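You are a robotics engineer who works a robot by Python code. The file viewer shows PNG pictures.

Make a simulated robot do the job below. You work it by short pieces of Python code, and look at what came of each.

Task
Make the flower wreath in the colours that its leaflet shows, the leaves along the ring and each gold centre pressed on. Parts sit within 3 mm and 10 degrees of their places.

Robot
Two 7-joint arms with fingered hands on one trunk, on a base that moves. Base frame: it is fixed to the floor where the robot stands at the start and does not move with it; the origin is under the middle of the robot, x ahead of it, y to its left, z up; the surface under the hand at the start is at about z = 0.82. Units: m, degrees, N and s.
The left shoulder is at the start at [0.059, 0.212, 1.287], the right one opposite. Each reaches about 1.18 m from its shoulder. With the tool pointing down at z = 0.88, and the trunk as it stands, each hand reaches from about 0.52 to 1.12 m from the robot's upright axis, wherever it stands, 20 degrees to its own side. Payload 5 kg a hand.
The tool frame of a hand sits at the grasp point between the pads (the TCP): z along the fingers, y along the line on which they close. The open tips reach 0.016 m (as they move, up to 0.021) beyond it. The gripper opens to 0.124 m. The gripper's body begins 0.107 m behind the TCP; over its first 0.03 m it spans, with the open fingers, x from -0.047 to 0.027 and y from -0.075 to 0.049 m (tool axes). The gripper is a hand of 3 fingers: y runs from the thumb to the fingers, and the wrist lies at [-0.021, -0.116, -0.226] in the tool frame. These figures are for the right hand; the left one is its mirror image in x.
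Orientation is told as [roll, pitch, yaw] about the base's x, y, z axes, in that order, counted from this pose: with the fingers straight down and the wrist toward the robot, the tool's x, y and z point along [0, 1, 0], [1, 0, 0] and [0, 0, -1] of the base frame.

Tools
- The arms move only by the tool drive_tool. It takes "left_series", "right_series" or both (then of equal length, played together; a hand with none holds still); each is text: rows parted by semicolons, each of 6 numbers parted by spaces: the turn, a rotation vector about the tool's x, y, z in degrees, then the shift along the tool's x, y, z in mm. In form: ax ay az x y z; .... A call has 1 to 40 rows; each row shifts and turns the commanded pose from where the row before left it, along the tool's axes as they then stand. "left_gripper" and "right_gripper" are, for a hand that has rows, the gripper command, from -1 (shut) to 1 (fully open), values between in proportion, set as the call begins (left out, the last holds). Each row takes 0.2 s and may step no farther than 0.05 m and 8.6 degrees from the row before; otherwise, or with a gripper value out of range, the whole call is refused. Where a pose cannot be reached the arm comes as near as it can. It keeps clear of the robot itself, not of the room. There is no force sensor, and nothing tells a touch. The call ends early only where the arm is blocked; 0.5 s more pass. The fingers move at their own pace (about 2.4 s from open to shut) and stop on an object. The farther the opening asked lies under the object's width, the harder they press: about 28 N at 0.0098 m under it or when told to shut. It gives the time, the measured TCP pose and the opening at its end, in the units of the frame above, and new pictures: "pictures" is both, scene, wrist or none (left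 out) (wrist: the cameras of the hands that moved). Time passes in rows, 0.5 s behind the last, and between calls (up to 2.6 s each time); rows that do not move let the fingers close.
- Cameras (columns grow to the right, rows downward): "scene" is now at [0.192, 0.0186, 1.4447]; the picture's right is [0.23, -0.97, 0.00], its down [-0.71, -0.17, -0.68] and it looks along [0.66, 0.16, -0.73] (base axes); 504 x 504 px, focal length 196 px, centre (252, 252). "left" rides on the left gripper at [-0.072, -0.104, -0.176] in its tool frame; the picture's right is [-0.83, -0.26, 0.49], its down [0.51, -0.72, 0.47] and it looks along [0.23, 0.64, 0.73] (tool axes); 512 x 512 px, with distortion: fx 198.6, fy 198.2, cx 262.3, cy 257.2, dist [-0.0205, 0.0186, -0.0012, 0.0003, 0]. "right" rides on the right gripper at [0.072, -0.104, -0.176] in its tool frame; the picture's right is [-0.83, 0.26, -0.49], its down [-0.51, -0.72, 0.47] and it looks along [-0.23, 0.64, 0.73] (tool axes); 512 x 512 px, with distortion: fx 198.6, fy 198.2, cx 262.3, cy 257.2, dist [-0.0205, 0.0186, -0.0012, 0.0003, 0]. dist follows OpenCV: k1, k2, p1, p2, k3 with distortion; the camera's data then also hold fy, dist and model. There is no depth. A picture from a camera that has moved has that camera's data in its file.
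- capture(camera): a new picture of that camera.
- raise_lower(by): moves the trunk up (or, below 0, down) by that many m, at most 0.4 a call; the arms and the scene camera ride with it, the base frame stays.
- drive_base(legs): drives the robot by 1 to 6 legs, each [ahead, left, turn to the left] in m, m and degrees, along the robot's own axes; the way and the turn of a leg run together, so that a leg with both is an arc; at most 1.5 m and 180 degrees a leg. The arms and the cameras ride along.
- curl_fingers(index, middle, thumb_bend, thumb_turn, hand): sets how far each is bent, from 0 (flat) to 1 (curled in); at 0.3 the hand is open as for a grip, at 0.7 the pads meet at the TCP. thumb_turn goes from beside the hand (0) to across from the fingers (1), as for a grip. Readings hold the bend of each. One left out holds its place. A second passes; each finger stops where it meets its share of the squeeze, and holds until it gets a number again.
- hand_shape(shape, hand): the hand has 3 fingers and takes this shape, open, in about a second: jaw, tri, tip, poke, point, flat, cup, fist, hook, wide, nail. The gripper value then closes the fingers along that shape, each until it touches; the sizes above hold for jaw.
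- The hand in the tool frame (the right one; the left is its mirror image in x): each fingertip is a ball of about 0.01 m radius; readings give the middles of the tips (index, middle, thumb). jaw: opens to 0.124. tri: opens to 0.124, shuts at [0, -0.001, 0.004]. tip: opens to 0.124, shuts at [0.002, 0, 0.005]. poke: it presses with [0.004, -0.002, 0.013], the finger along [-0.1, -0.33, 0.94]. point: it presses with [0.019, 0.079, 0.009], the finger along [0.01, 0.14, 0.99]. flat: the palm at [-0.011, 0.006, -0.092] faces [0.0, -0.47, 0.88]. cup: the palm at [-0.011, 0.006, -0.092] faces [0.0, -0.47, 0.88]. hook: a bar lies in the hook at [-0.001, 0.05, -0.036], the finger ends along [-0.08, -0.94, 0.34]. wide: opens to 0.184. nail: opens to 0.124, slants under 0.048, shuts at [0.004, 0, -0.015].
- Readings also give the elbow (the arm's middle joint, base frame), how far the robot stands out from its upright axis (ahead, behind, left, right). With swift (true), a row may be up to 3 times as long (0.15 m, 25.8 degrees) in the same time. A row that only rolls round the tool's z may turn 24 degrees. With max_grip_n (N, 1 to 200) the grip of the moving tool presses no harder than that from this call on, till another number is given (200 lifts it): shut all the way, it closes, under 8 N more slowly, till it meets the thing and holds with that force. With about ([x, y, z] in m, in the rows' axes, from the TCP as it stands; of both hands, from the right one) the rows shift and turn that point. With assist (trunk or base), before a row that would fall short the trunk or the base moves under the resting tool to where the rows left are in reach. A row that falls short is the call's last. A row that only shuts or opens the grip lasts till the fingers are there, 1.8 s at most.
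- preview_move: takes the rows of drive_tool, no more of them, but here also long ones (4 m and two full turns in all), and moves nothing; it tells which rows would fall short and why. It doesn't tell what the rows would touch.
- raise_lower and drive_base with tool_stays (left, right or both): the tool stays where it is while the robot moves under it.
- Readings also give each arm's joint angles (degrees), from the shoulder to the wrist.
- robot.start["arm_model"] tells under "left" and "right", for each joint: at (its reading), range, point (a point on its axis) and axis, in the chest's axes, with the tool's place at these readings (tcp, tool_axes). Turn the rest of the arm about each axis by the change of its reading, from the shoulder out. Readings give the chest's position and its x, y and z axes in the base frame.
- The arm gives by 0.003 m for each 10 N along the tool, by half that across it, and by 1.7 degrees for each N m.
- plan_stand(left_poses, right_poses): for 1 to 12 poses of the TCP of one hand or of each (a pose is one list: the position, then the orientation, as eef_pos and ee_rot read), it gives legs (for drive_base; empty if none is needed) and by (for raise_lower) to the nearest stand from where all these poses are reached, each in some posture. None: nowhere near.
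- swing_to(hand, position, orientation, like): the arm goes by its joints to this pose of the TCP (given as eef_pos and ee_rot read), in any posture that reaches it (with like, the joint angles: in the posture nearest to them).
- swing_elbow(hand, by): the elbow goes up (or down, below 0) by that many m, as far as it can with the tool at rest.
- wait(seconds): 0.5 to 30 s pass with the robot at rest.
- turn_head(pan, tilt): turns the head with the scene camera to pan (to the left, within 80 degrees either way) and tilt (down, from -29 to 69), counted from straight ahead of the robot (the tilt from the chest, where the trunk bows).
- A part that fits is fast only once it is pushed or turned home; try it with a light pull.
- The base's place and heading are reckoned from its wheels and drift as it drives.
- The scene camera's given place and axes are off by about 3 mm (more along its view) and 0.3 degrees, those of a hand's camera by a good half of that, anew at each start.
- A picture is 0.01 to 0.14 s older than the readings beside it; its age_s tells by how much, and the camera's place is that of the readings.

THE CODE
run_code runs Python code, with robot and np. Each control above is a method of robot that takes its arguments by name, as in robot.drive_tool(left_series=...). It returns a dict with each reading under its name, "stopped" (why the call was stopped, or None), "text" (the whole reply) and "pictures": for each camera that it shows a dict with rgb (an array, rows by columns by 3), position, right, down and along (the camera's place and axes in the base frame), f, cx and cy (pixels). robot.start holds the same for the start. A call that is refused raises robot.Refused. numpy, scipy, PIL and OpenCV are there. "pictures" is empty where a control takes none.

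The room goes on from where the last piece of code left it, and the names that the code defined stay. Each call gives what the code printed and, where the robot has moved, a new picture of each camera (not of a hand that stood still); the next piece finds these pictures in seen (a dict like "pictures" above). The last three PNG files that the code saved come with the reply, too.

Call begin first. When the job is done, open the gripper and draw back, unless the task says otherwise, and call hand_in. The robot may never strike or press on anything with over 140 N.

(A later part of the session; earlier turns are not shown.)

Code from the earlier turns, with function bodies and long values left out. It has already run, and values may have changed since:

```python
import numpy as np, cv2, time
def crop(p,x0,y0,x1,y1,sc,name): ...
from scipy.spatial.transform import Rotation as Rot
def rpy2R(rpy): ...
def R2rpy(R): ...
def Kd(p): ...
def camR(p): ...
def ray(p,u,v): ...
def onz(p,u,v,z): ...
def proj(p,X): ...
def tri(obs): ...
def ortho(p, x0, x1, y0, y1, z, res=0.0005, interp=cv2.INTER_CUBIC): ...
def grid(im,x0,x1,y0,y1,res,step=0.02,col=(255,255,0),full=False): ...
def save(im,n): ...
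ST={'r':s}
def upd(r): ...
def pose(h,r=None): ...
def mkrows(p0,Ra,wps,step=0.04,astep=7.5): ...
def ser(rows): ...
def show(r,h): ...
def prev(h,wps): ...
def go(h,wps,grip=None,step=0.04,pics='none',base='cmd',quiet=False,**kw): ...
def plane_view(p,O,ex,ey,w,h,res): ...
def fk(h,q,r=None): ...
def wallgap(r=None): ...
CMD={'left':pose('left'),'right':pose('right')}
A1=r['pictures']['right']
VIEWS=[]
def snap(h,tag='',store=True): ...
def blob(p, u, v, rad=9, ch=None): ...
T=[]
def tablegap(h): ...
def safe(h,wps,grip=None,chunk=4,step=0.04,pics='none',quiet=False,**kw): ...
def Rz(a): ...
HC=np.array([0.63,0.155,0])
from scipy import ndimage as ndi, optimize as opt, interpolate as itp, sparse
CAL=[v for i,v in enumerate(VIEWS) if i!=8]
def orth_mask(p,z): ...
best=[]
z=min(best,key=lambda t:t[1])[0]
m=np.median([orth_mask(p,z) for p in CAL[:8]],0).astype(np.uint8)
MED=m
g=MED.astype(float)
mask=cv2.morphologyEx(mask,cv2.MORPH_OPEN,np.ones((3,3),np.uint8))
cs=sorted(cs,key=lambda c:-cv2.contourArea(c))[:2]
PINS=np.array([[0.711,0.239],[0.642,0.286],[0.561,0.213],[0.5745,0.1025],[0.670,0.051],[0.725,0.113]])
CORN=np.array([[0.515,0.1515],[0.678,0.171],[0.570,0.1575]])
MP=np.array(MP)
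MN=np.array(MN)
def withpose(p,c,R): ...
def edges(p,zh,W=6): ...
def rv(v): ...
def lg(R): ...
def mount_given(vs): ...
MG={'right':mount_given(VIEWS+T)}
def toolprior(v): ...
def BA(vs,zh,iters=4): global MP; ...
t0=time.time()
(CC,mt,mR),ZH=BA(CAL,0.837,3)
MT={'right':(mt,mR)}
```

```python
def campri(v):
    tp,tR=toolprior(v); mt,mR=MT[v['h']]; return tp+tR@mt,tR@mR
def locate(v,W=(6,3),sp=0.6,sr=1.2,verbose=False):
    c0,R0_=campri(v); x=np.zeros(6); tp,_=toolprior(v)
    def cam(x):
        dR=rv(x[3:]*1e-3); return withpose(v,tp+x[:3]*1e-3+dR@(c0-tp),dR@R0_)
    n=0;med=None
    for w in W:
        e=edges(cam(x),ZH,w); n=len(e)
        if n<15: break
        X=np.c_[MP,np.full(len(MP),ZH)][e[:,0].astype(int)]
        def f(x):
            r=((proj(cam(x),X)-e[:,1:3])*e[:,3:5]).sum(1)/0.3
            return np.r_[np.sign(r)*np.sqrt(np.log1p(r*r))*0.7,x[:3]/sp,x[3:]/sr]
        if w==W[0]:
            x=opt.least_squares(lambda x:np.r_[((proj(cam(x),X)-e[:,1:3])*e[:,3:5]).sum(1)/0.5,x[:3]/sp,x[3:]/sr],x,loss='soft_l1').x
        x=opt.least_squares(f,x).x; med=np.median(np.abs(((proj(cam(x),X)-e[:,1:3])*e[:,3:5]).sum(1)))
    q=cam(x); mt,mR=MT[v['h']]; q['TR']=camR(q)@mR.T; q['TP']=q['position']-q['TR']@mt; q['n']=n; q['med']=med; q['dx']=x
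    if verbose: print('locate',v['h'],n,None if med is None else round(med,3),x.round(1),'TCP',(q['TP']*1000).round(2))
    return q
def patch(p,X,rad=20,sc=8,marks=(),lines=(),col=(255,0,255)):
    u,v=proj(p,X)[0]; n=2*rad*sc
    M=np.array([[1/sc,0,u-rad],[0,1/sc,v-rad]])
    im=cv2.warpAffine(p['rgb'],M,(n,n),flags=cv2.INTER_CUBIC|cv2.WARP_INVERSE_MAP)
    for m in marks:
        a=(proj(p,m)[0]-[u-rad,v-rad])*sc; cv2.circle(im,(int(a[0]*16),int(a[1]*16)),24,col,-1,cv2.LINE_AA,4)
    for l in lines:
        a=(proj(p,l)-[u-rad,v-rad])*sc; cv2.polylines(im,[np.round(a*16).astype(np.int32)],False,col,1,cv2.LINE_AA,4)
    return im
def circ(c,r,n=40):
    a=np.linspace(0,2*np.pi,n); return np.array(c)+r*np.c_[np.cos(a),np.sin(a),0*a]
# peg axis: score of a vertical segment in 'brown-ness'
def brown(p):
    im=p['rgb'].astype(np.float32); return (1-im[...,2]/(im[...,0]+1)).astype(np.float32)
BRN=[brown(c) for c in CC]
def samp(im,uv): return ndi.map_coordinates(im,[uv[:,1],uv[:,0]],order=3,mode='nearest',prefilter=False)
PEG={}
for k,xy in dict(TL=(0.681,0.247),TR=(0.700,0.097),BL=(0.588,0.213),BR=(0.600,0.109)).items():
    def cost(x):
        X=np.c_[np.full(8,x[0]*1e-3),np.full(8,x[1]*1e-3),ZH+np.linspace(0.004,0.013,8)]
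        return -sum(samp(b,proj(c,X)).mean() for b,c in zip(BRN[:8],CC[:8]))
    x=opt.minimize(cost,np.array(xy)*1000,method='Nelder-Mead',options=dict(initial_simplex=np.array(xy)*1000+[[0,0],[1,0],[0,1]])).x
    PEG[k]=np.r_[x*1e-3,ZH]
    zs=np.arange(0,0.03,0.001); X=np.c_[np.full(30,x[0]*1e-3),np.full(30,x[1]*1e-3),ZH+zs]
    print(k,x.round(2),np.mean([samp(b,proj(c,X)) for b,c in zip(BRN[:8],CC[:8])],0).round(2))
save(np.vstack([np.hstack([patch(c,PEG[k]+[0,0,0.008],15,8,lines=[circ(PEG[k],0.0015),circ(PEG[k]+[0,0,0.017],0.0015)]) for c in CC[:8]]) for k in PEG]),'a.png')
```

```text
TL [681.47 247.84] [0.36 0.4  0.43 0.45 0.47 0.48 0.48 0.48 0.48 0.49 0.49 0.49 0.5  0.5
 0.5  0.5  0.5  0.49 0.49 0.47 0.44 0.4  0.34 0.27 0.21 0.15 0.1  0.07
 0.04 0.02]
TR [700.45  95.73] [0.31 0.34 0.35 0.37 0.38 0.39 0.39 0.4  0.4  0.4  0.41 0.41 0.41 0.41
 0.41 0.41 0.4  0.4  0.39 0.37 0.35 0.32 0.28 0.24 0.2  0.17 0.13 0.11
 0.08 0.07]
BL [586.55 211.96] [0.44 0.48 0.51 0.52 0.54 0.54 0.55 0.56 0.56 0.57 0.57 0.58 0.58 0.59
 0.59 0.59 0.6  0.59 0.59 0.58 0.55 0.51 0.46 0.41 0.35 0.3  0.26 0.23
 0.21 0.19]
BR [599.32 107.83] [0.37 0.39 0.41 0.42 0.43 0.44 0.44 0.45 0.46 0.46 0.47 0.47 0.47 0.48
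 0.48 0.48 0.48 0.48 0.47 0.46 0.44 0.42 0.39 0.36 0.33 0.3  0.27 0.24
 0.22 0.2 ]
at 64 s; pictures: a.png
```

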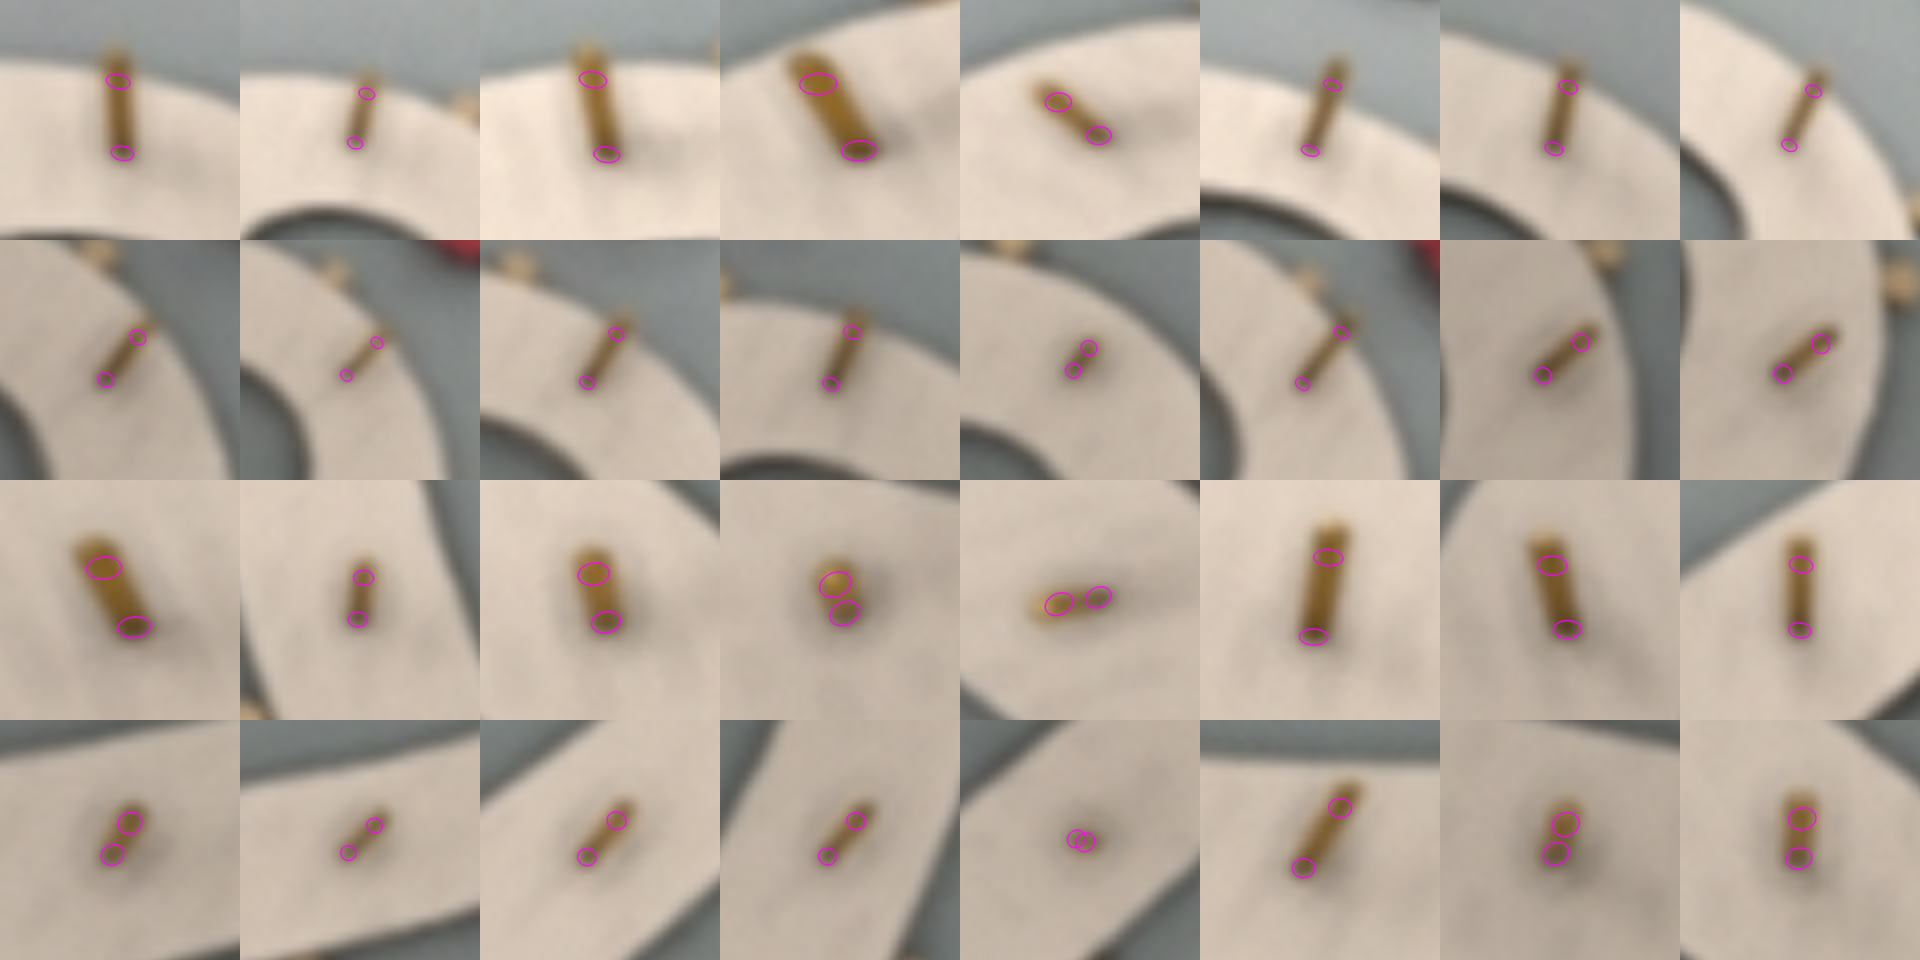

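```python
safe('right',[([0.64,0.17,0.93],[0,0,7])])
r=upd(robot.hand_shape(shape='nail',hand='right')); print(r['text'])
NA=[]
for gv in (0.2,0.0,-0.2,-0.35,-0.5,-0.65,-0.8,-1):
    r=go('right',[(CMD['right'][0],None)],grip=gv,quiet=True); r=upd(robot.wait(seconds=1.0))
    p=snap('right','nail'); NA.append(p)
    print(gv,r['right_opening'],r['right_bend'],r['right_fingertips'])
save(np.vstack([np.hstack([cv2.resize(v['rgb'][220:380,190:350],(480,480),interpolation=cv2.INTER_CUBIC) for v in NA[i:i+4]]) for i in (0,4)]),'a.png')
```

```text
right at [0.6408, 0.1703, 0.9293] [0.0, -0.1, 6.9] op 0.1236 j [48.7, 12.6, -15.0, 112.0, 9.1, -97.8, 18.6] gaps 0.238 0.11
clock: 67.4
left_eef_pos: [0.4782, 0.4178, 1.1698]
left_ee_rot: [-0.1, -0.2, 0.0]
left_opening: 0.1238
left_shape: jaw
left_bend: [0.3, 0.3, 0.3, 0.97]
left_fingertips: [[-0.0084, 0.0711, 0.0045], [0.0162, 0.072, 0.0045], [-0.0005, -0.0719, 0.0012]]
left_joint angles: [95.0, 46.3, -53.7, 131.2, 59.6, -101.8, 63.3]
left_elbow: [0.2292, 0.8129, 1.2002]
right_eef_pos: [0.6403, 0.1704, 0.9291]
right_ee_rot: [-0.3, 0.0, 7.0]
right_opening: 0.1219
right_shape: nail
right_bend: [0.31, 0.91, 0.3, 0.97]
right_fingertips: [[0.0021, 0.0692, 0.004], [-0.0127, -0.0041, -0.0529], [0.0011, -0.0726, 0.0021]]
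right_joint angles: [48.7, 12.7, -15.2, 112.0, 9.0, -97.9, 18.6]
right_elbow: [0.2254, -0.0346, 0.8819]
trunk travel left (down, up): [-0.477, 0.086]
robot x, y, heading: [-0.1052, 0.233, 7.2]
stands out: [0.815, 0.26, 0.629, 0.384]
chest position: [-0.0653, 0.2373, 1.2957]
chest axes: [[0.9161, 0.1124, -0.3848], [-0.1218, 0.9926, -0.0001], [0.3819, 0.0469, 0.923]]
head pan, tilt: [-3.1, 42.0]
0.2 0.0722 [0.46, 0.93, 0.46, 1.0] [[0.0003, 0.0463, 0.0047], [-0.0131, -0.0038, -0.0567], [0.0013, -0.0488, 0.0044]]
0.0 0.0618 [0.53, 0.93, 0.45, 1.0] [[0.0005, 0.0414, -0.0027], [-0.0126, -0.0039, -0.0558], [0.0012, -0.0424, -0.0049]]
-0.2 0.0494 [0.62, 0.93, 0.44, 1.0] [[0.0028, 0.0353, -0.0135], [-0.0128, -0.0048, -0.0564], [0.0033, -0.0353, -0.0154]]
-0.35 0.0404 [0.68, 0.93, 0.5, 1.0] [[0.0038, 0.0301, -0.0154], [-0.0128, -0.0048, -0.0564], [0.0035, -0.0311, -0.0164]]
-0.5 0.0305 [0.71, 0.93, 0.5, 1.0] [[0.0048, 0.0255, -0.015], [-0.0128, -0.0048, -0.0564], [0.003, -0.0257, -0.0164]]
-0.65 0.0213 [0.72, 0.93, 0.5, 1.0] [[0.0048, 0.0207, -0.0158], [-0.0131, -0.0039, -0.0569], [0.0026, -0.0216, -0.0168]]
-0.8 0.0108 [0.73, 0.93, 0.5, 1.0] [[0.0051, 0.0157, -0.014], [-0.0124, -0.0048, -0.0572], [0.0028, -0.017, -0.0166]]
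-1 0.0 [0.76, 1.0, 0.56, 1.0] [[0.0064, 0.0052, -0.0151], [-0.0128, -0.0029, -0.0698], [0.0021, -0.0064, -0.0171]]
at 86 s; pictures: scene, right, a.png
```

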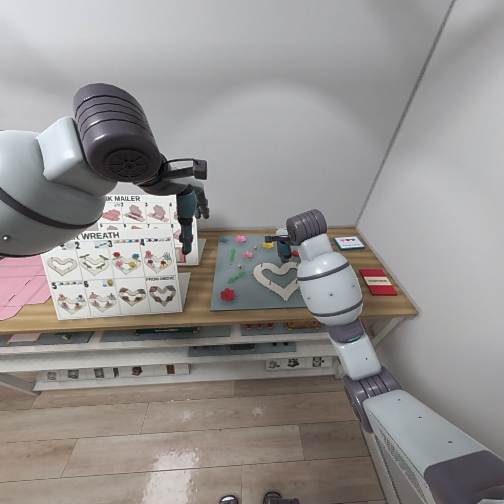

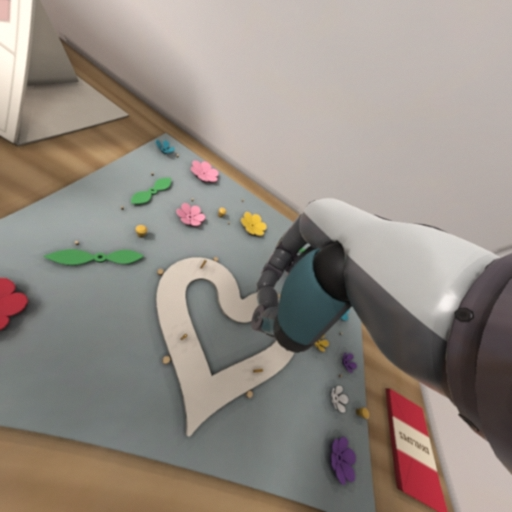

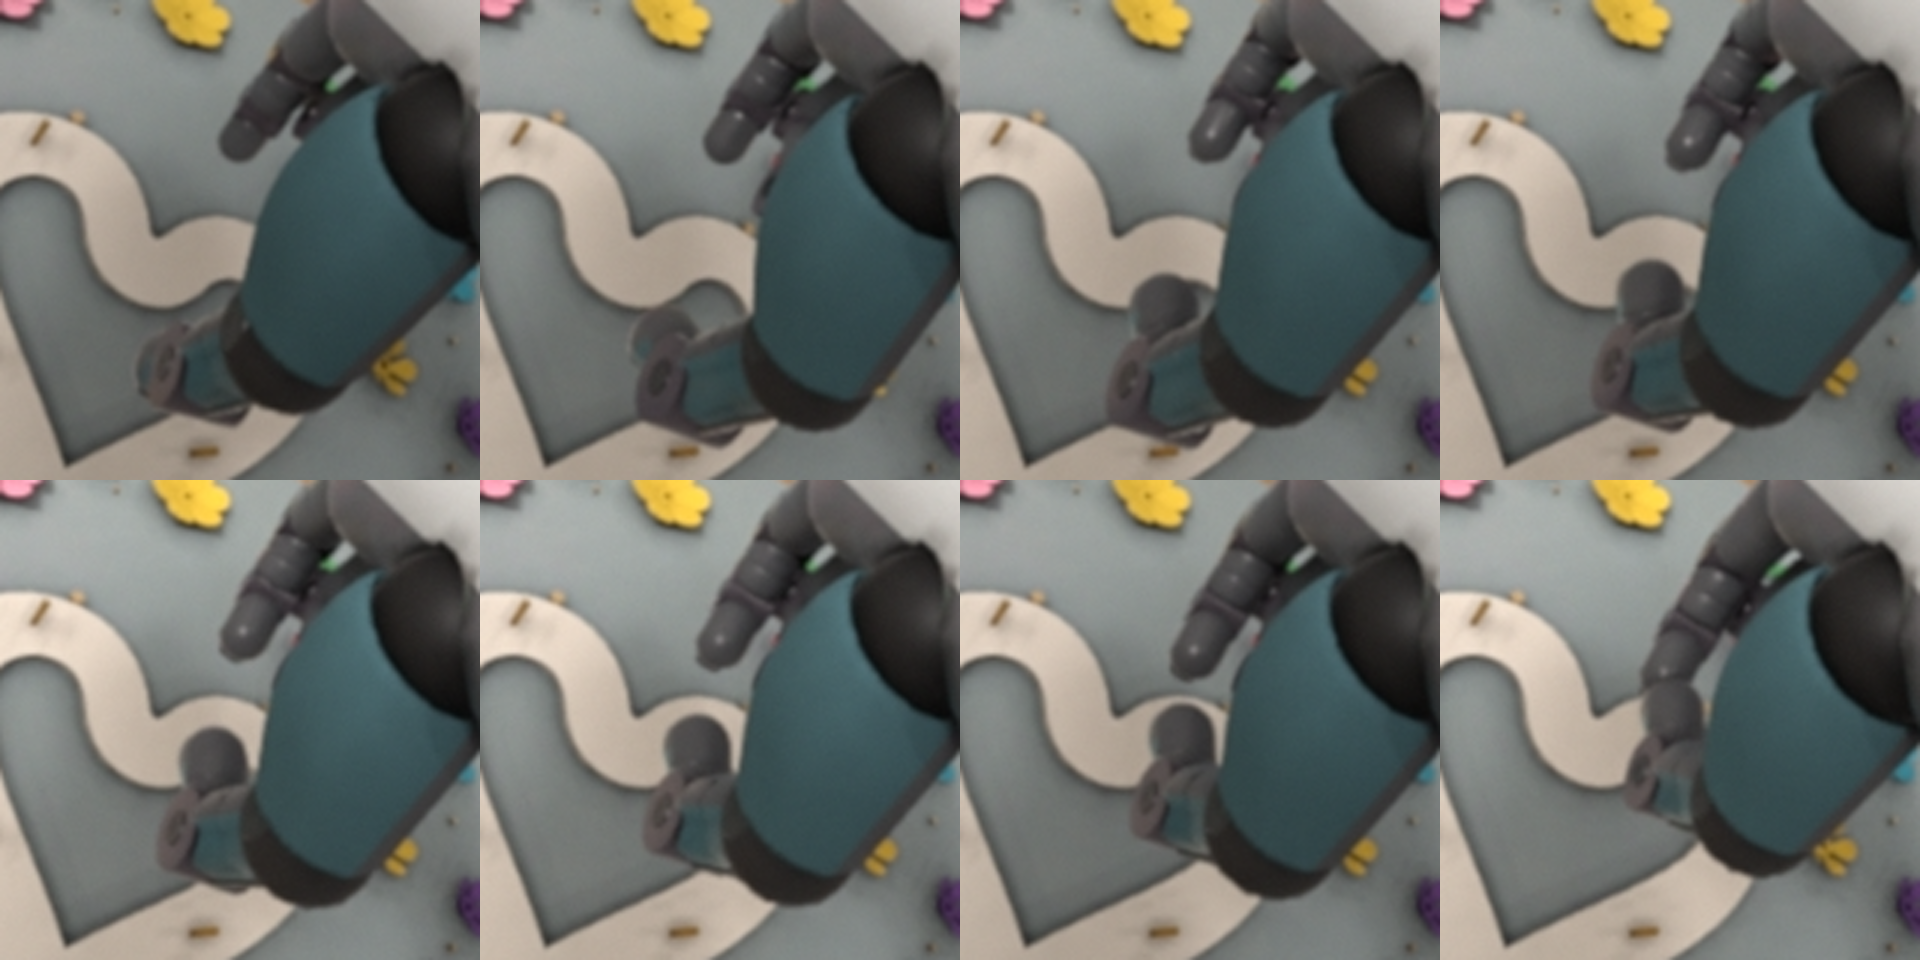

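```python
def leafgap(h):
    tp,tR,pts,_=fk(h,ST['r'][h+'_joint angles']); best=9
    S=[(pts[3]+(pts[5]-pts[3])*t,0.085) for t in np.linspace(0,1,11)]+[(pts[5]+(tp-pts[5])*t,0.07) for t in np.linspace(0,0.8,5)]
    for X,rad in S:
        xp=0.993*X[0]+0.122*X[1]; yp=-0.122*X[0]+0.993*X[1]
        dy=max(0.44-yp,0); dz=X[2]-1.10; df=((0.505+(X[2]-0.836)*0.577)-xp)*0.866
        best=min(best,np.hypot(dy,max(dz,df,0))-rad)
    return round(best,3)
def safe(h,wps,grip=None,chunk=4,step=0.04,quiet=False,**kw):
    p,R=CMD[h]; rows,p1,R1=mkrows(p,R,wps,step)
    for i in range(0,len(rows),chunk):
        a={h+'_series':ser(rows[i:i+chunk])}
        if grip is not None: a[h+'_gripper']=grip
        r=upd(robot.drive_tool(**a,**kw))
        for row in rows[i:i+chunk]:
            p=p+R@row[3:]/1000; R=R@Rot.from_rotvec(np.radians(row[:3])).as_matrix()
        CMD[h]=(p,R)
        if r['stopped']:
            CMD[h]=pose(h); print(r['text']); raise RuntimeError('stopped')
        if np.linalg.norm(pose(h)[0]-p)>0.008:
            print(r['text']); CMD[h]=pose(h); raise RuntimeError('off target')
        if (h=='right' and wallgap()<0.04) or tablegap(h)<0.02 or leafgap(h)<0.02:
            show(r,h); raise RuntimeError('clearance %s %s %s'%(wallgap(),tablegap(h),leafgap(h)))
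    if not quiet: print(h,'at',r[h+'_eef_pos'],r[h+'_ee_rot'],'op',r[h+'_opening'],'j',r[h+'_joint angles'],'gaps',wallgap(),tablegap(h),leafgap(h))
    return r
print(leafgap('left'),leafgap('right'))
safe('right',[([0.62,0.08,0.91],[0,0,20])],grip=-0.5)
r=upd(robot.hand_shape(shape='fist',hand='left'))
safe('left',[([0.55,0.33,1.10],[0,0,-10])],chunk=2)
safe('left',[([0.62,0.31,1.0],[0,0,-25])],chunk=2)
safe('left',[([0.66,0.30,0.90],[0,0,-35])],chunk=2)
print(ST['r']['left_elbow'])
```

```text
0.136 0.281
right at [0.6212, 0.0815, 0.9104] [-0.2, 0.1, 20.1] op 0.0313 j [42.7, 21.7, -6.8, 114.2, 26.2, -92.4, 4.3] gaps 0.16 0.125 0.373
left at [0.5484, 0.3338, 1.1024] [0.0, 0.2, -9.8] op 0.0001 j [92.4, 36.3, -60.9, 120.7, 51.8, -92.7, 54.9] gaps 0.157 0.254 0.124
left at [0.6183, 0.313, 1.0009] [-0.1, -0.2, -24.9] op 0.0001 j [86.8, 33.9, -64.8, 107.7, 51.4, -74.5, 34.6] gaps 0.157 0.214 0.088
left pos [0.6607, 0.3009, 0.901] rot [0.1, 0.1, -35.0] open 0.0001 elbow [0.2763, 0.7092, 1.083] j [82.9, 30.5, -68.1, 95.5, 53.9, -62.2, 18.4] stopped None t 96.6
Traceback (most recent call last):
  File "code20", line 32, in <module>
    safe('left',[([0.66,0.30,0.90],[0,0,-35])],chunk=2)
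    ~~~~^^^^^^^^^^^^^^^^^^^^^^^^^^^^^^^^^^^^^^^^^^^^^^^
  File "code20", line 24, in safe
    show(r,h); raise RuntimeError('clearance %s %s %s'%(wallgap(),tablegap(h),leafgap(h)))
               ^^^^^^^^^^^^^^^^^^^^^^^^^^^^^^^^^^^^^^^^^^^^^^^^^^^^^^^^^^^^^^^^^^^^^^^^^^^
RuntimeError: clearance 0.157 0.174 0.017
at 97 s; pictures: scene, right, left
```

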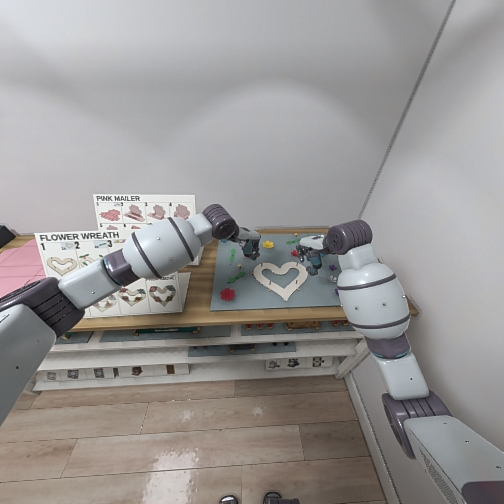

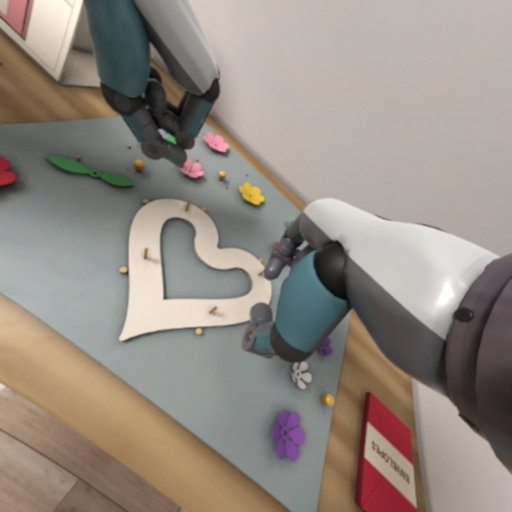

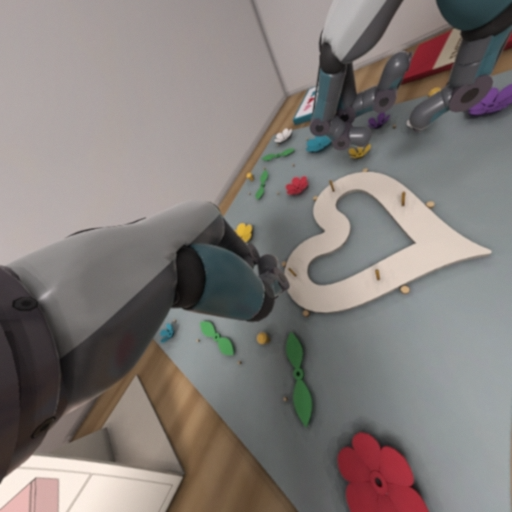

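```python
safe('right',[([0.66,0.0,0.95],[0,0,10])])
r=go('left',[([0.63,0.27,0.93],[0,0,-35])]); print(leafgap('left'))
for i in range(3):
    r=upd(robot.swing_elbow(hand='left',by=-0.05)); print(r['left_elbow'],r['left_joint angles'],leafgap('left'),tablegap('left'),r['stopped'])
CMD['left']=pose('left')
```

```text
right at [0.6606, 0.0006, 0.9499] [0.2, 0.2, 10.2] op 0.0313 j [46.9, 24.3, -1.1, 110.1, 25.5, -95.3, 6.8] gaps 0.135 0.134 0.457
left pos [0.6295, 0.2715, 0.9314] rot [0.1, 0.1, -35.0] open 0.0001 elbow [0.2826, 0.7041, 1.0895] j [83.4, 29.9, -67.7, 101.4, 52.0, -66.7, 23.8] stopped None t 99.0
   err mm [-0.5  1.5  1.4] deg [ 0.14  0.02 -0.  ]
0.058
[0.2734, 0.6831, 1.0472] [77.0, 27.1, -58.8, 101.4, 48.6, -72.0, 19.1] 0.057 0.153 None
[0.2536, 0.6474, 0.9959] [70.1, 22.5, -49.0, 101.4, 43.9, -77.9, 13.2] 0.059 0.124 None
[0.236, 0.5894, 0.9474] [62.7, 15.1, -37.4, 101.4, 37.0, -85.0, 4.7] 0.065 0.101 None
at 102 s; pictures: scene, right, left
```

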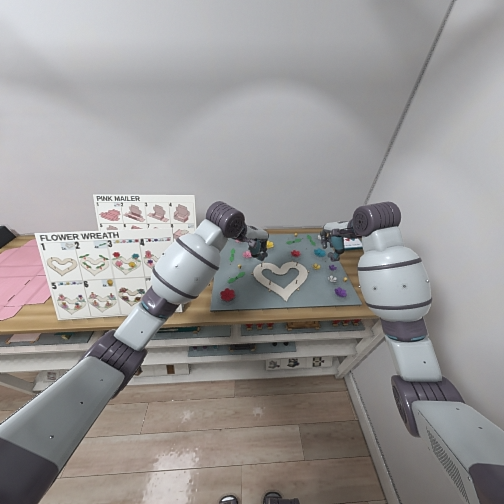

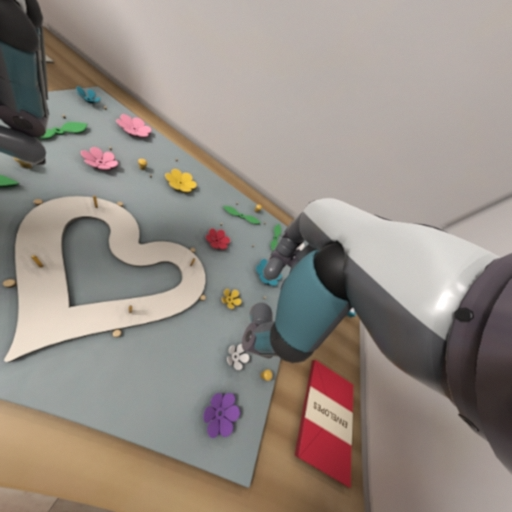

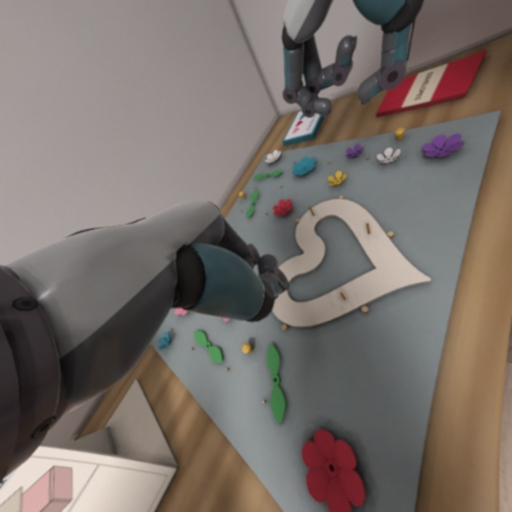

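```python
LV=[]
for P,o in [([0.63,0.27,0.91],[0,0,-20]),([0.66,0.25,0.90],[0,0,-5]),([0.62,0.27,0.93],[0,0,15]),([0.68,0.26,0.93],[0,10,-30]),([0.64,0.28,0.90],[0,0,-25])]:
    safe('left',[(P,o)],chunk=2); upd(robot.wait(seconds=0.6)); LV.append(snap('left','cal'))
MG['left']=mount_given(LV); MT['left']=MG['left']; print(MG['left'][0])
for it in range(2):
    Q=[locate(v,W=(6,3,3),sp=3,sr=8,verbose=True) for v in LV]
    pr=[toolprior(v) for v in LV]
    MT['left']=(np.mean([b[1].T@(q['position']-b[0]) for q,b in zip(Q,pr)],0),Rot.from_matrix([b[1].T@camR(q) for q,b in zip(Q,pr)]).mean().as_matrix())
    print(MT['left'][0])
LC=[locate(v,verbose=True) for v in LV]
save(np.vstack([np.hstack([patch(c,PEG[k]+[0,0,0.01],15,8,lines=[circ(PEG[k],0.0015),circ(PEG[k]+[0,0,0.022],0.0015)]) for c in LC]) for k in PEG]),'a.png')
```

```text
left at [0.6297, 0.2704, 0.9093] [-0.1, 0.0, -19.8] op 0.0001 j [59.7, 13.1, -38.2, 102.9, 24.4, -86.7, 18.4] gaps 0.137 0.096 0.081
left at [0.6602, 0.2499, 0.8997] [-0.1, 0.2, -5.0] op 0.0001 j [63.2, 10.5, -43.7, 97.5, 15.8, -88.2, 34.8] gaps 0.135 0.09 0.083
left at [0.6198, 0.2682, 0.9291] [-0.2, -0.1, 15.3] op 0.0001 j [64.3, 11.6, -47.2, 104.9, 8.3, -103.1, 55.2] gaps 0.135 0.101 0.107
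left at [0.6805, 0.2622, 0.9284] [0.2, 10.3, -29.9] op 0.0001 j [74.3, 12.5, -46.0, 86.4, 40.5, -87.9, 10.9] gaps 0.135 0.117 0.046
left at [0.6395, 0.2829, 0.9005] [0.2, -0.3, -24.7] op 0.0001 j [64.4, 19.6, -45.0, 100.9, 33.0, -79.6, 18.7] gaps 0.134 0.104 0.057
[-0.07241662 -0.10358813 -0.17625711]
locate left 302 0.053 [ 2.9  0.  -2.3  1.4  3.2  4. ] TCP [632.87 270.08 907.09]
locate left 313 0.045 [ 3.5  1.5 -3.3  1.7  3.4  4.4] TCP [663.04 250.23 896.9 ]
locate left 324 0.051 [ 3.   1.6 -3.1 -1.9  5.3  3.6] TCP [622.58 270.38 926.19]
locate left 329 0.045 [ 1.8  0.3 -3.6  1.5  0.6  4.4] TCP [682.84 262.67 924.33]
locate left 311 0.045 [ 2.8  0.3 -3.   2.1  2.8  4.1] TCP [642.02 281.37 896.35]
[-0.07169185 -0.09992129 -0.17358518]
locate left 302 0.051 [-0.  -0.2  0.7 -0.4  0.4 -0.2] TCP [629.89 269.89 910.06]
locate left 313 0.042 [ 0.7  0.5 -0.3  0.7  0.6  0.3] TCP [660.23 249.27 899.87]
locate left 324 0.051 [ 0.8 -0.3 -0.1 -1.7  2.7 -0.6] TCP [620.34 268.52 929.19]
locate left 329 0.045 [-0.7  0.3 -0.3 -1.5 -1.2  0.3] TCP [680.4  262.71 927.7 ]
locate left 311 0.045 [-0.2  0.4 -0.1  0.1  0.1 -0.1] TCP [639.03 281.43 899.31]
[-0.0716013  -0.09979757 -0.17362606]
locate left 302 0.05 [-0.1 -0.2  0.6 -0.4 -0.1 -0.1] TCP [629.84 269.87 910.03]
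locate left 313 0.046 [ 0.6  0.5 -0.3  0.6 -0.   0.3] TCP [660.17 249.27 899.86]
locate left 324 0.052 [ 0.5 -0.4 -0.  -0.4  0.1 -0.2] TCP [620.05 268.37 929.21]
locate left 329 0.049 [-0.5  0.2 -0.1 -0.4 -0.2  0. ] TCP [680.53 262.6  927.83]
locate left 311 0.045 [-0.2  0.4 -0.1  0.1 -0.1 -0.1] TCP [639.01 281.44 899.33]
at 114 s; pictures: scene, left, a.png
```

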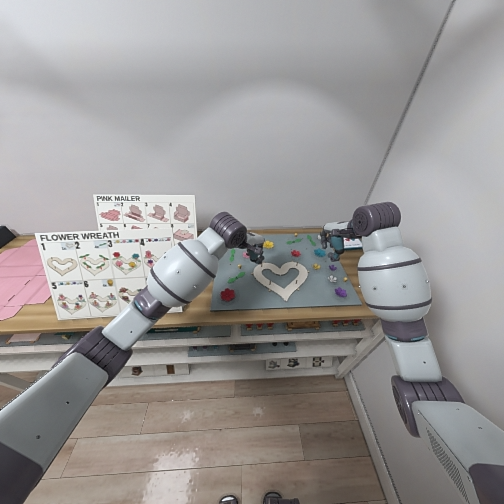

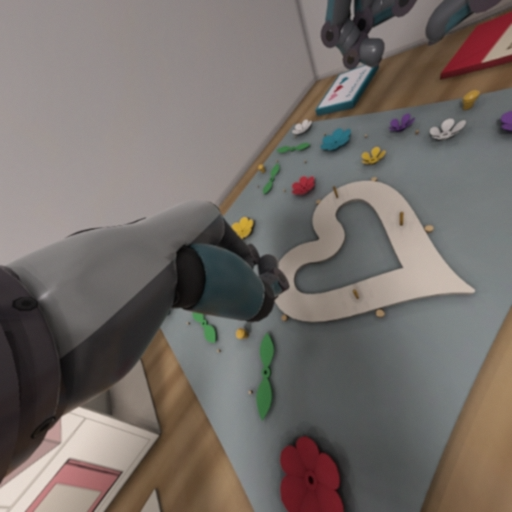

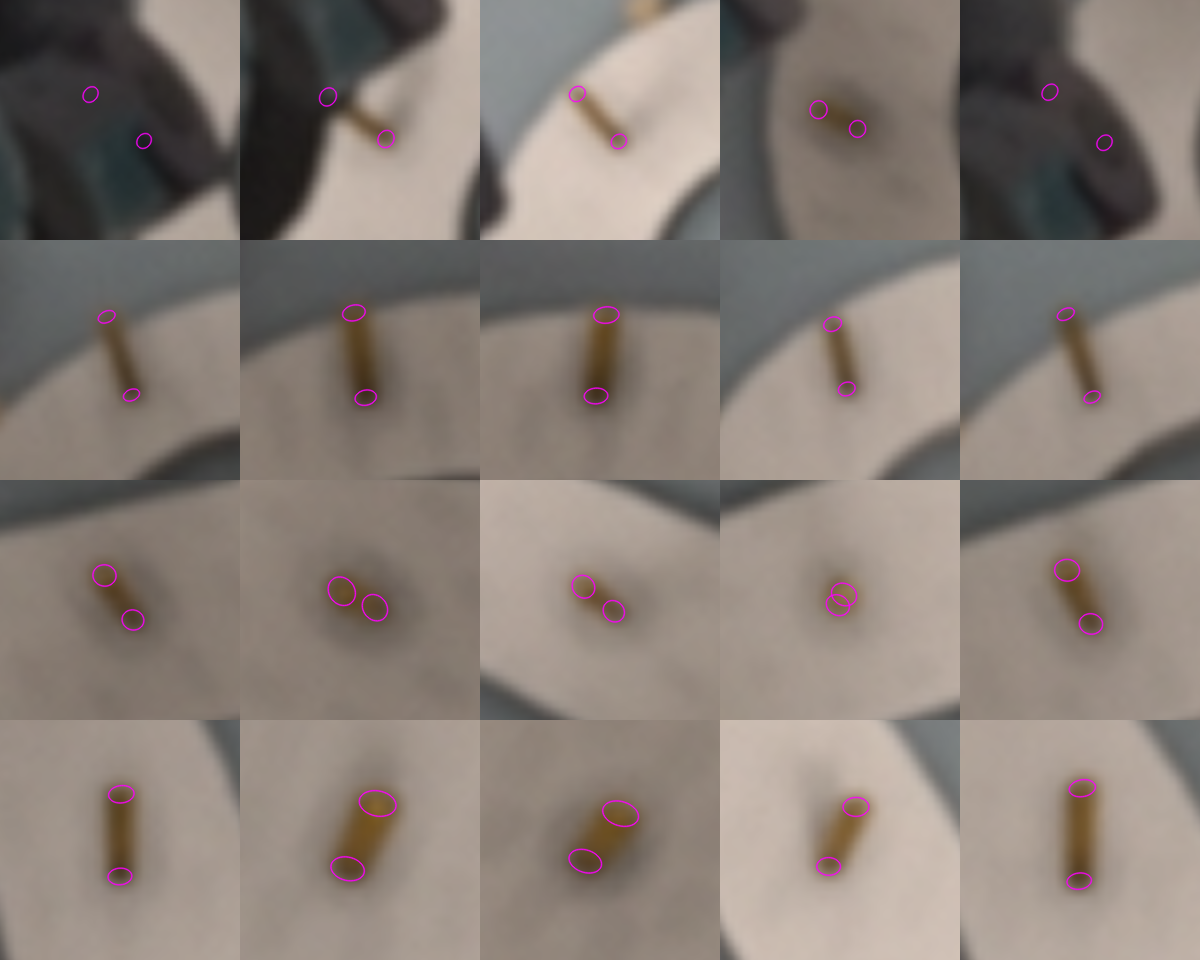

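```python
ALL=CC+LC
o=[ortho(p,0.45,0.98,-0.15,0.50,0.834,0.0005) for p in (CC[1],CC[8],CC[5],CC[2],CC[4],CC[3],CC[0])]
save(grid(np.median(o,0).astype(np.uint8),0.45,0.98,-0.15,0.5,0.0005,0.02*2),'a.png')
A1['tp'],A1['tR'],A1['h']=np.array([0.659,0.1296,0.8995]),rpy2R([0,0.1,7]),'right'
A1c=locate(A1,verbose=True)
rows=[]
for X,rad in (([0.622,0.357,0.834],50),([0.53,0.375,0.838],42),([0.68,0.35,0.84],14)):
    rows.append(np.hstack([patch(c,X,rad,380/2/rad if False else int(190/rad))[:,:] if False else cv2.resize(patch(c,X,rad,8),(380,380),interpolation=cv2.INTER_AREA) for c in (LC[4],LC[0],LC[3],A1c,CC[6])]))
save(np.vstack(rows),'b.png')
```

```text
locate right 255 0.05 [-0.2 -0.7 -0.1 -0.7  0.3  0.8] TCP [659.23 128.58 900.11]
at 114 s; pictures: a.png, b.png
```

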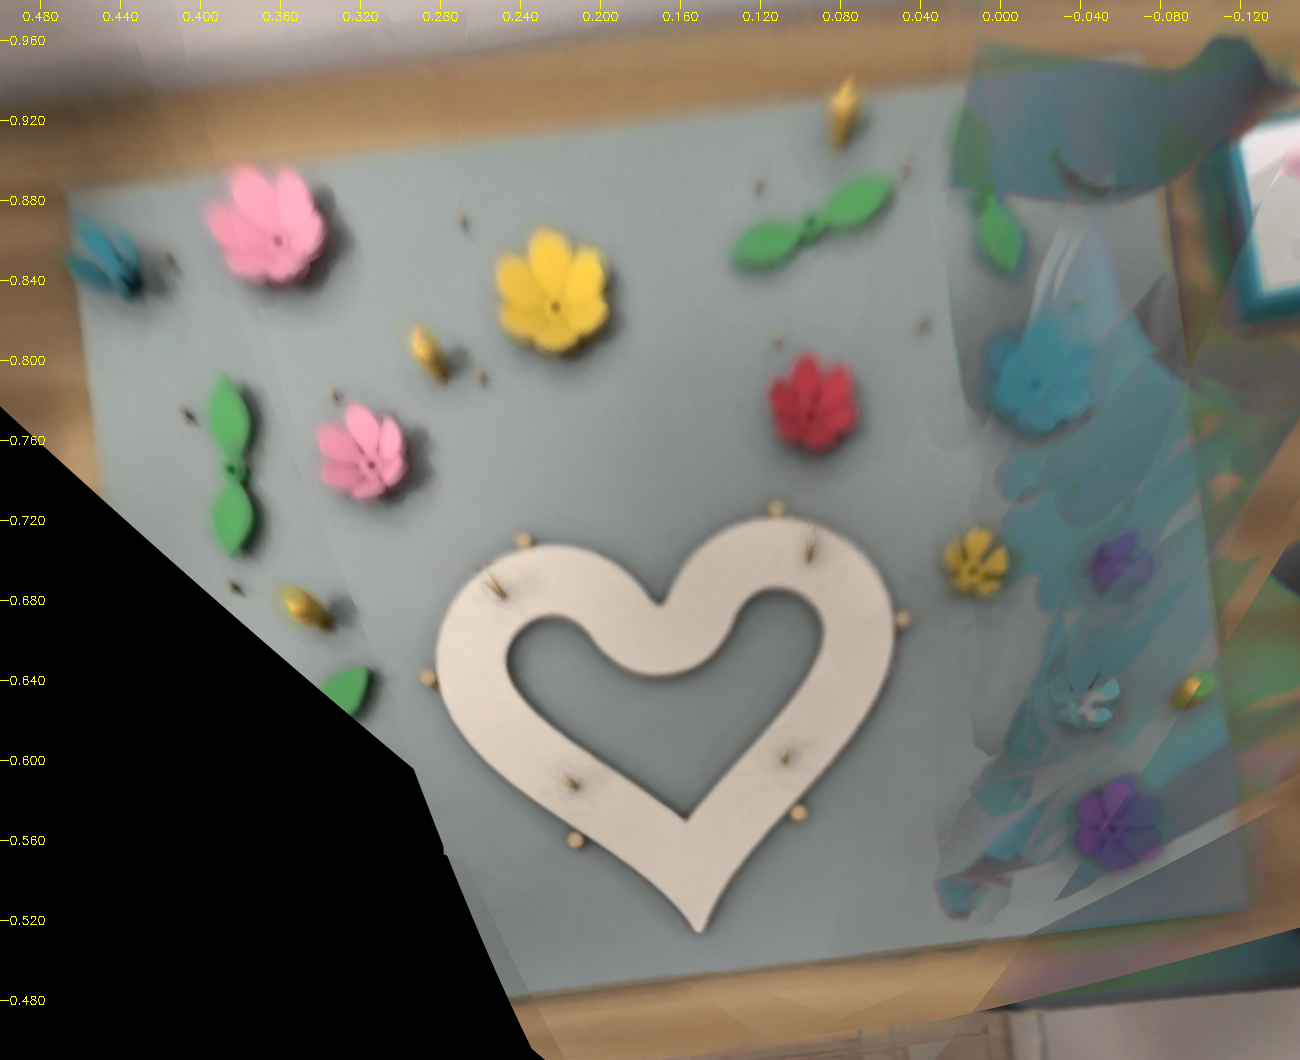

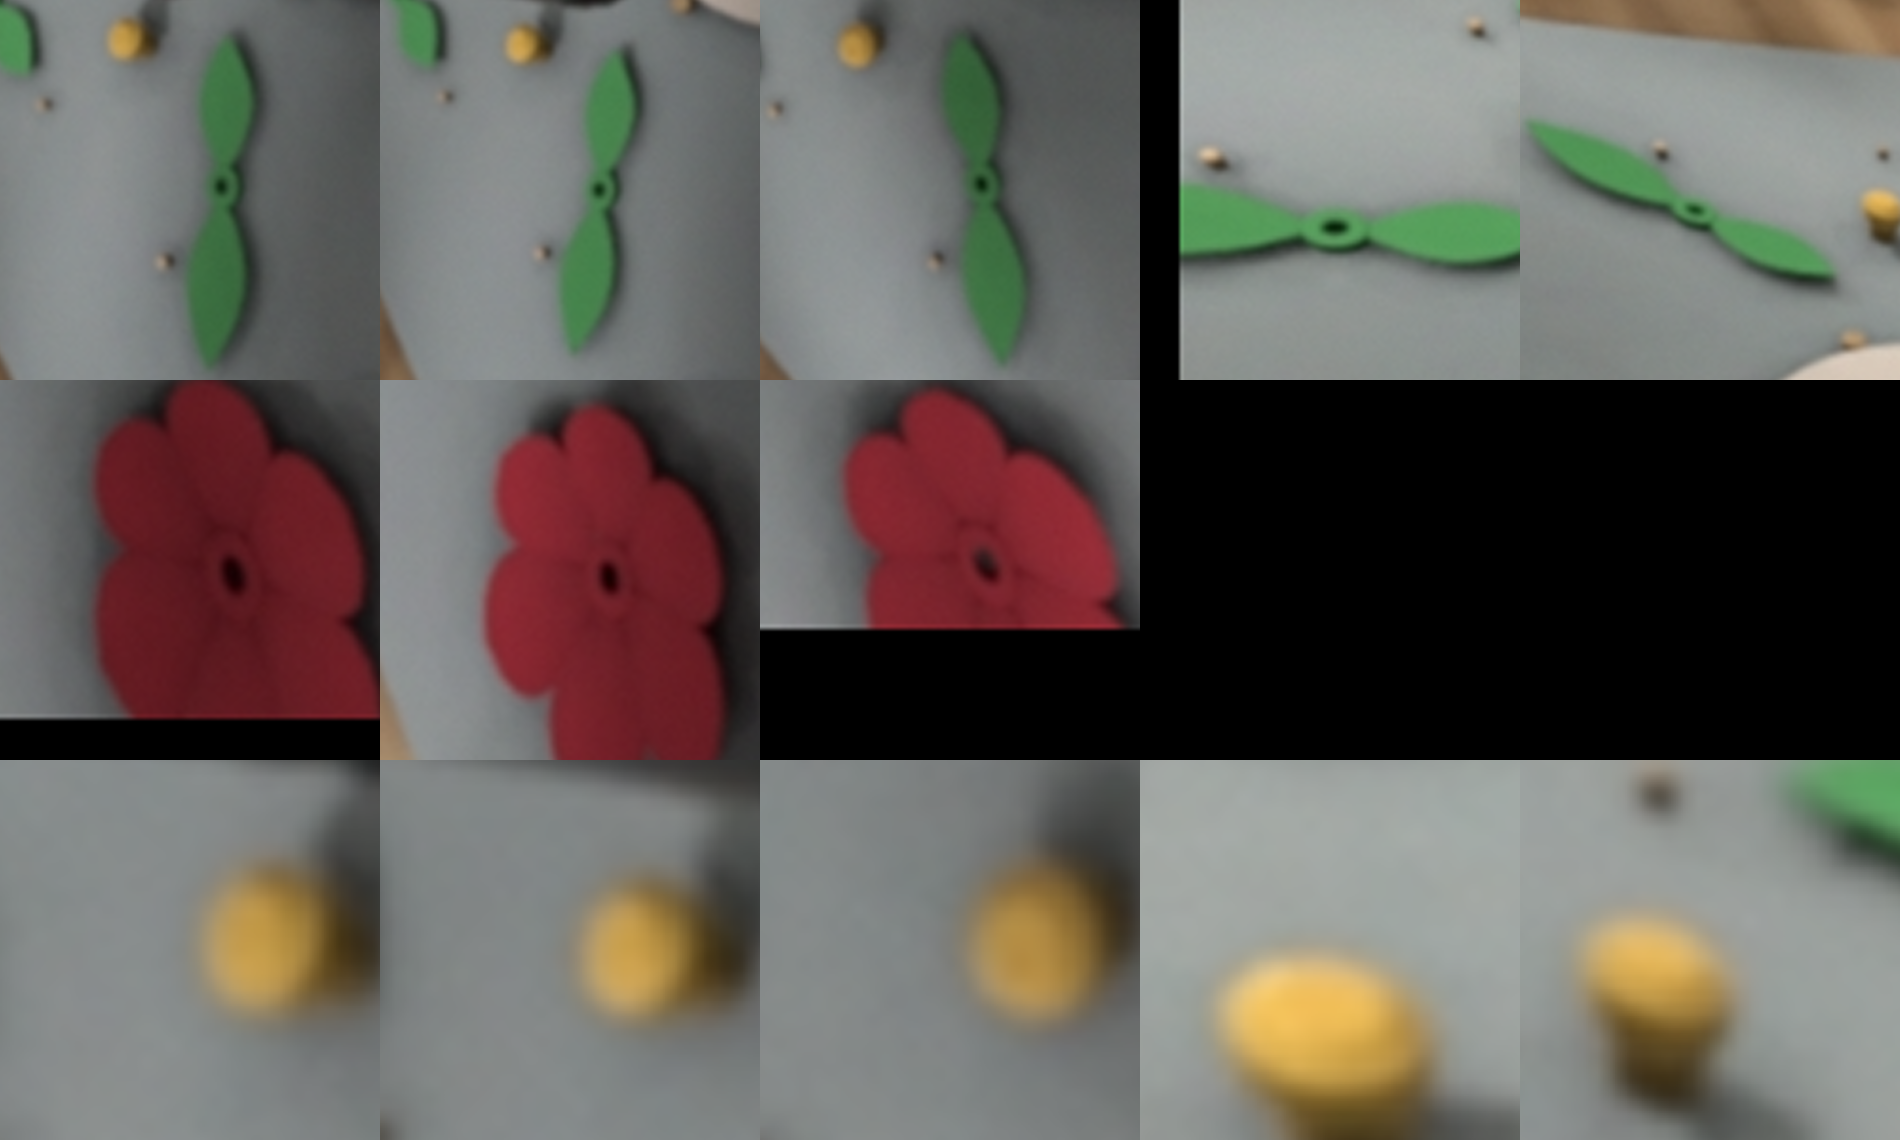

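```python
def hole_px(p,X,rad_mm=3.2,ch=None,it=3):
    # centroid of the dark spot near the projection of X
    im=p['rgb'].astype(np.float32); L=im.max(2) if ch is None else im[...,ch]
    uv=proj(p,X)[0]; J=np.array([proj(p,np.array(X)+[0.001,0,0])[0]-uv,proj(p,np.array(X)+[0,0.001,0])[0]-uv]).T
    a=np.arange(-rad_mm,rad_mm+.01,0.2); A,B=np.meshgrid(a,a); m=A*A+B*B<=rad_mm**2; D=np.c_[A[m],B[m]]@J.T
    for i in range(it):
        Q=uv+D; val=ndi.map_coordinates(L,[Q[:,1],Q[:,0]],order=3)
        hi=np.percentile(val,80); lo=val.min(); w=np.clip(0.5*(hi+lo)-val,0,None)
        uv=(Q*w[:,None]).sum(0)/w.sum()
    return uv,hi-lo
def hole3d(vs,X,**kw):
    X=np.array(X,float)
    for i in range(3):
        obs=[(p,*hole_px(p,X,**kw)[0]) for p in vs]; X,res=tri(obs)
    return X,np.round(res,2).tolist()
X,res=hole3d([LC[4],LC[0],LC[3],A1c,CC[6],CC[1],CC[7]],[0.6145,0.35,0.834]); print('L1',X.round(4),res); XL1=X
X,res=hole3d([LC[0],LC[3],A1c,CC[0],CC[6],CC[1]],[0.745,0.385,0.834]); print('L2',X.round(4),res)
X,res=hole3d([LC[4],LC[0],LC[1],CC[7],CC[9-1]],[0.530,0.374,0.834]); print('R',X.round(4),res)
ims=[grid(ortho(p,XL1[0]-0.045,XL1[0]+0.045,XL1[1]-0.045,XL1[1]+0.045,XL1[2],0.00015),XL1[0]-0.045,XL1[0]+0.045,XL1[1]-0.045,XL1[1]+0.045,0.00015,0.01) for p in (LC[4],LC[3],A1c)]
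save(np.hstack(ims),'a.png')
# mat corner heights
for nm,X in (('BL',[0.455,0.415,0.83]),('TL',[0.884,0.468,0.83]),('BR',[0.525,-0.125,0.83])):
    print(nm,[proj(p,X)[0].round(0).tolist() for p in ALL])
```

```text
L1 [0.6151 0.3484 0.8329] [[0.18, 0.08], [0.01, 0.04], [0.03, -0.02], [-0.01, -0.09], [0.03, 0.01], [0.03, -0.01], [0.1, -0.03]]
L2 [0.7461 0.3853 0.8331] [[-0.25, -0.01], [0.1, 0.14], [0.12, 0.31], [0.01, 0.04], [0.01, 0.03], [0.08, -0.1]]
R [0.5241 0.37   0.8337] [[0.72, 1.08], [0.37, 1.01], [-0.24, -6.22], [-0.79, -0.66], [-0.67, 0.01]]
BL [[-7347.0, -129.0], [-322.0, 226.0], [-40214.0, 11935.0], [-77884.0, 64419.0], [-1918.0, 1192.0], [-1555.0, -90.0], [-368.0, 28.0], [24.0, 85.0], [45.0, 205.0], [311.0, 684.0], [212.0, 747.0], [203.0, 476.0], [448.0, 726.0], [374.0, 781.0]]
TL [[101.0, 74.0], [144.0, 111.0], [-112.0, -3.0], [-2630.0, -647.0], [-143.0, 16.0], [151.0, 156.0], [213.0, 125.0], [274.0, 165.0], [250.0, 175.0], [158.0, 300.0], [166.0, 279.0], [210.0, 230.0], [155.0, 337.0], [153.0, 310.0]]
BR [[302.0, 487.0], [306.0, 422.0], [336.0, 355.0], [324.0, 297.0], [318.0, 378.0], [300.0, 620.0], [143.0, 882.0], [-1338.0, 2706.0], [158.0, 823.0], [730.0, 67.0], [3277.0, -73.0], [18211.0, 2716.0], [641.0, 73.0], [691.0, 41.0]]
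at 114 s; pictures: a.png
```

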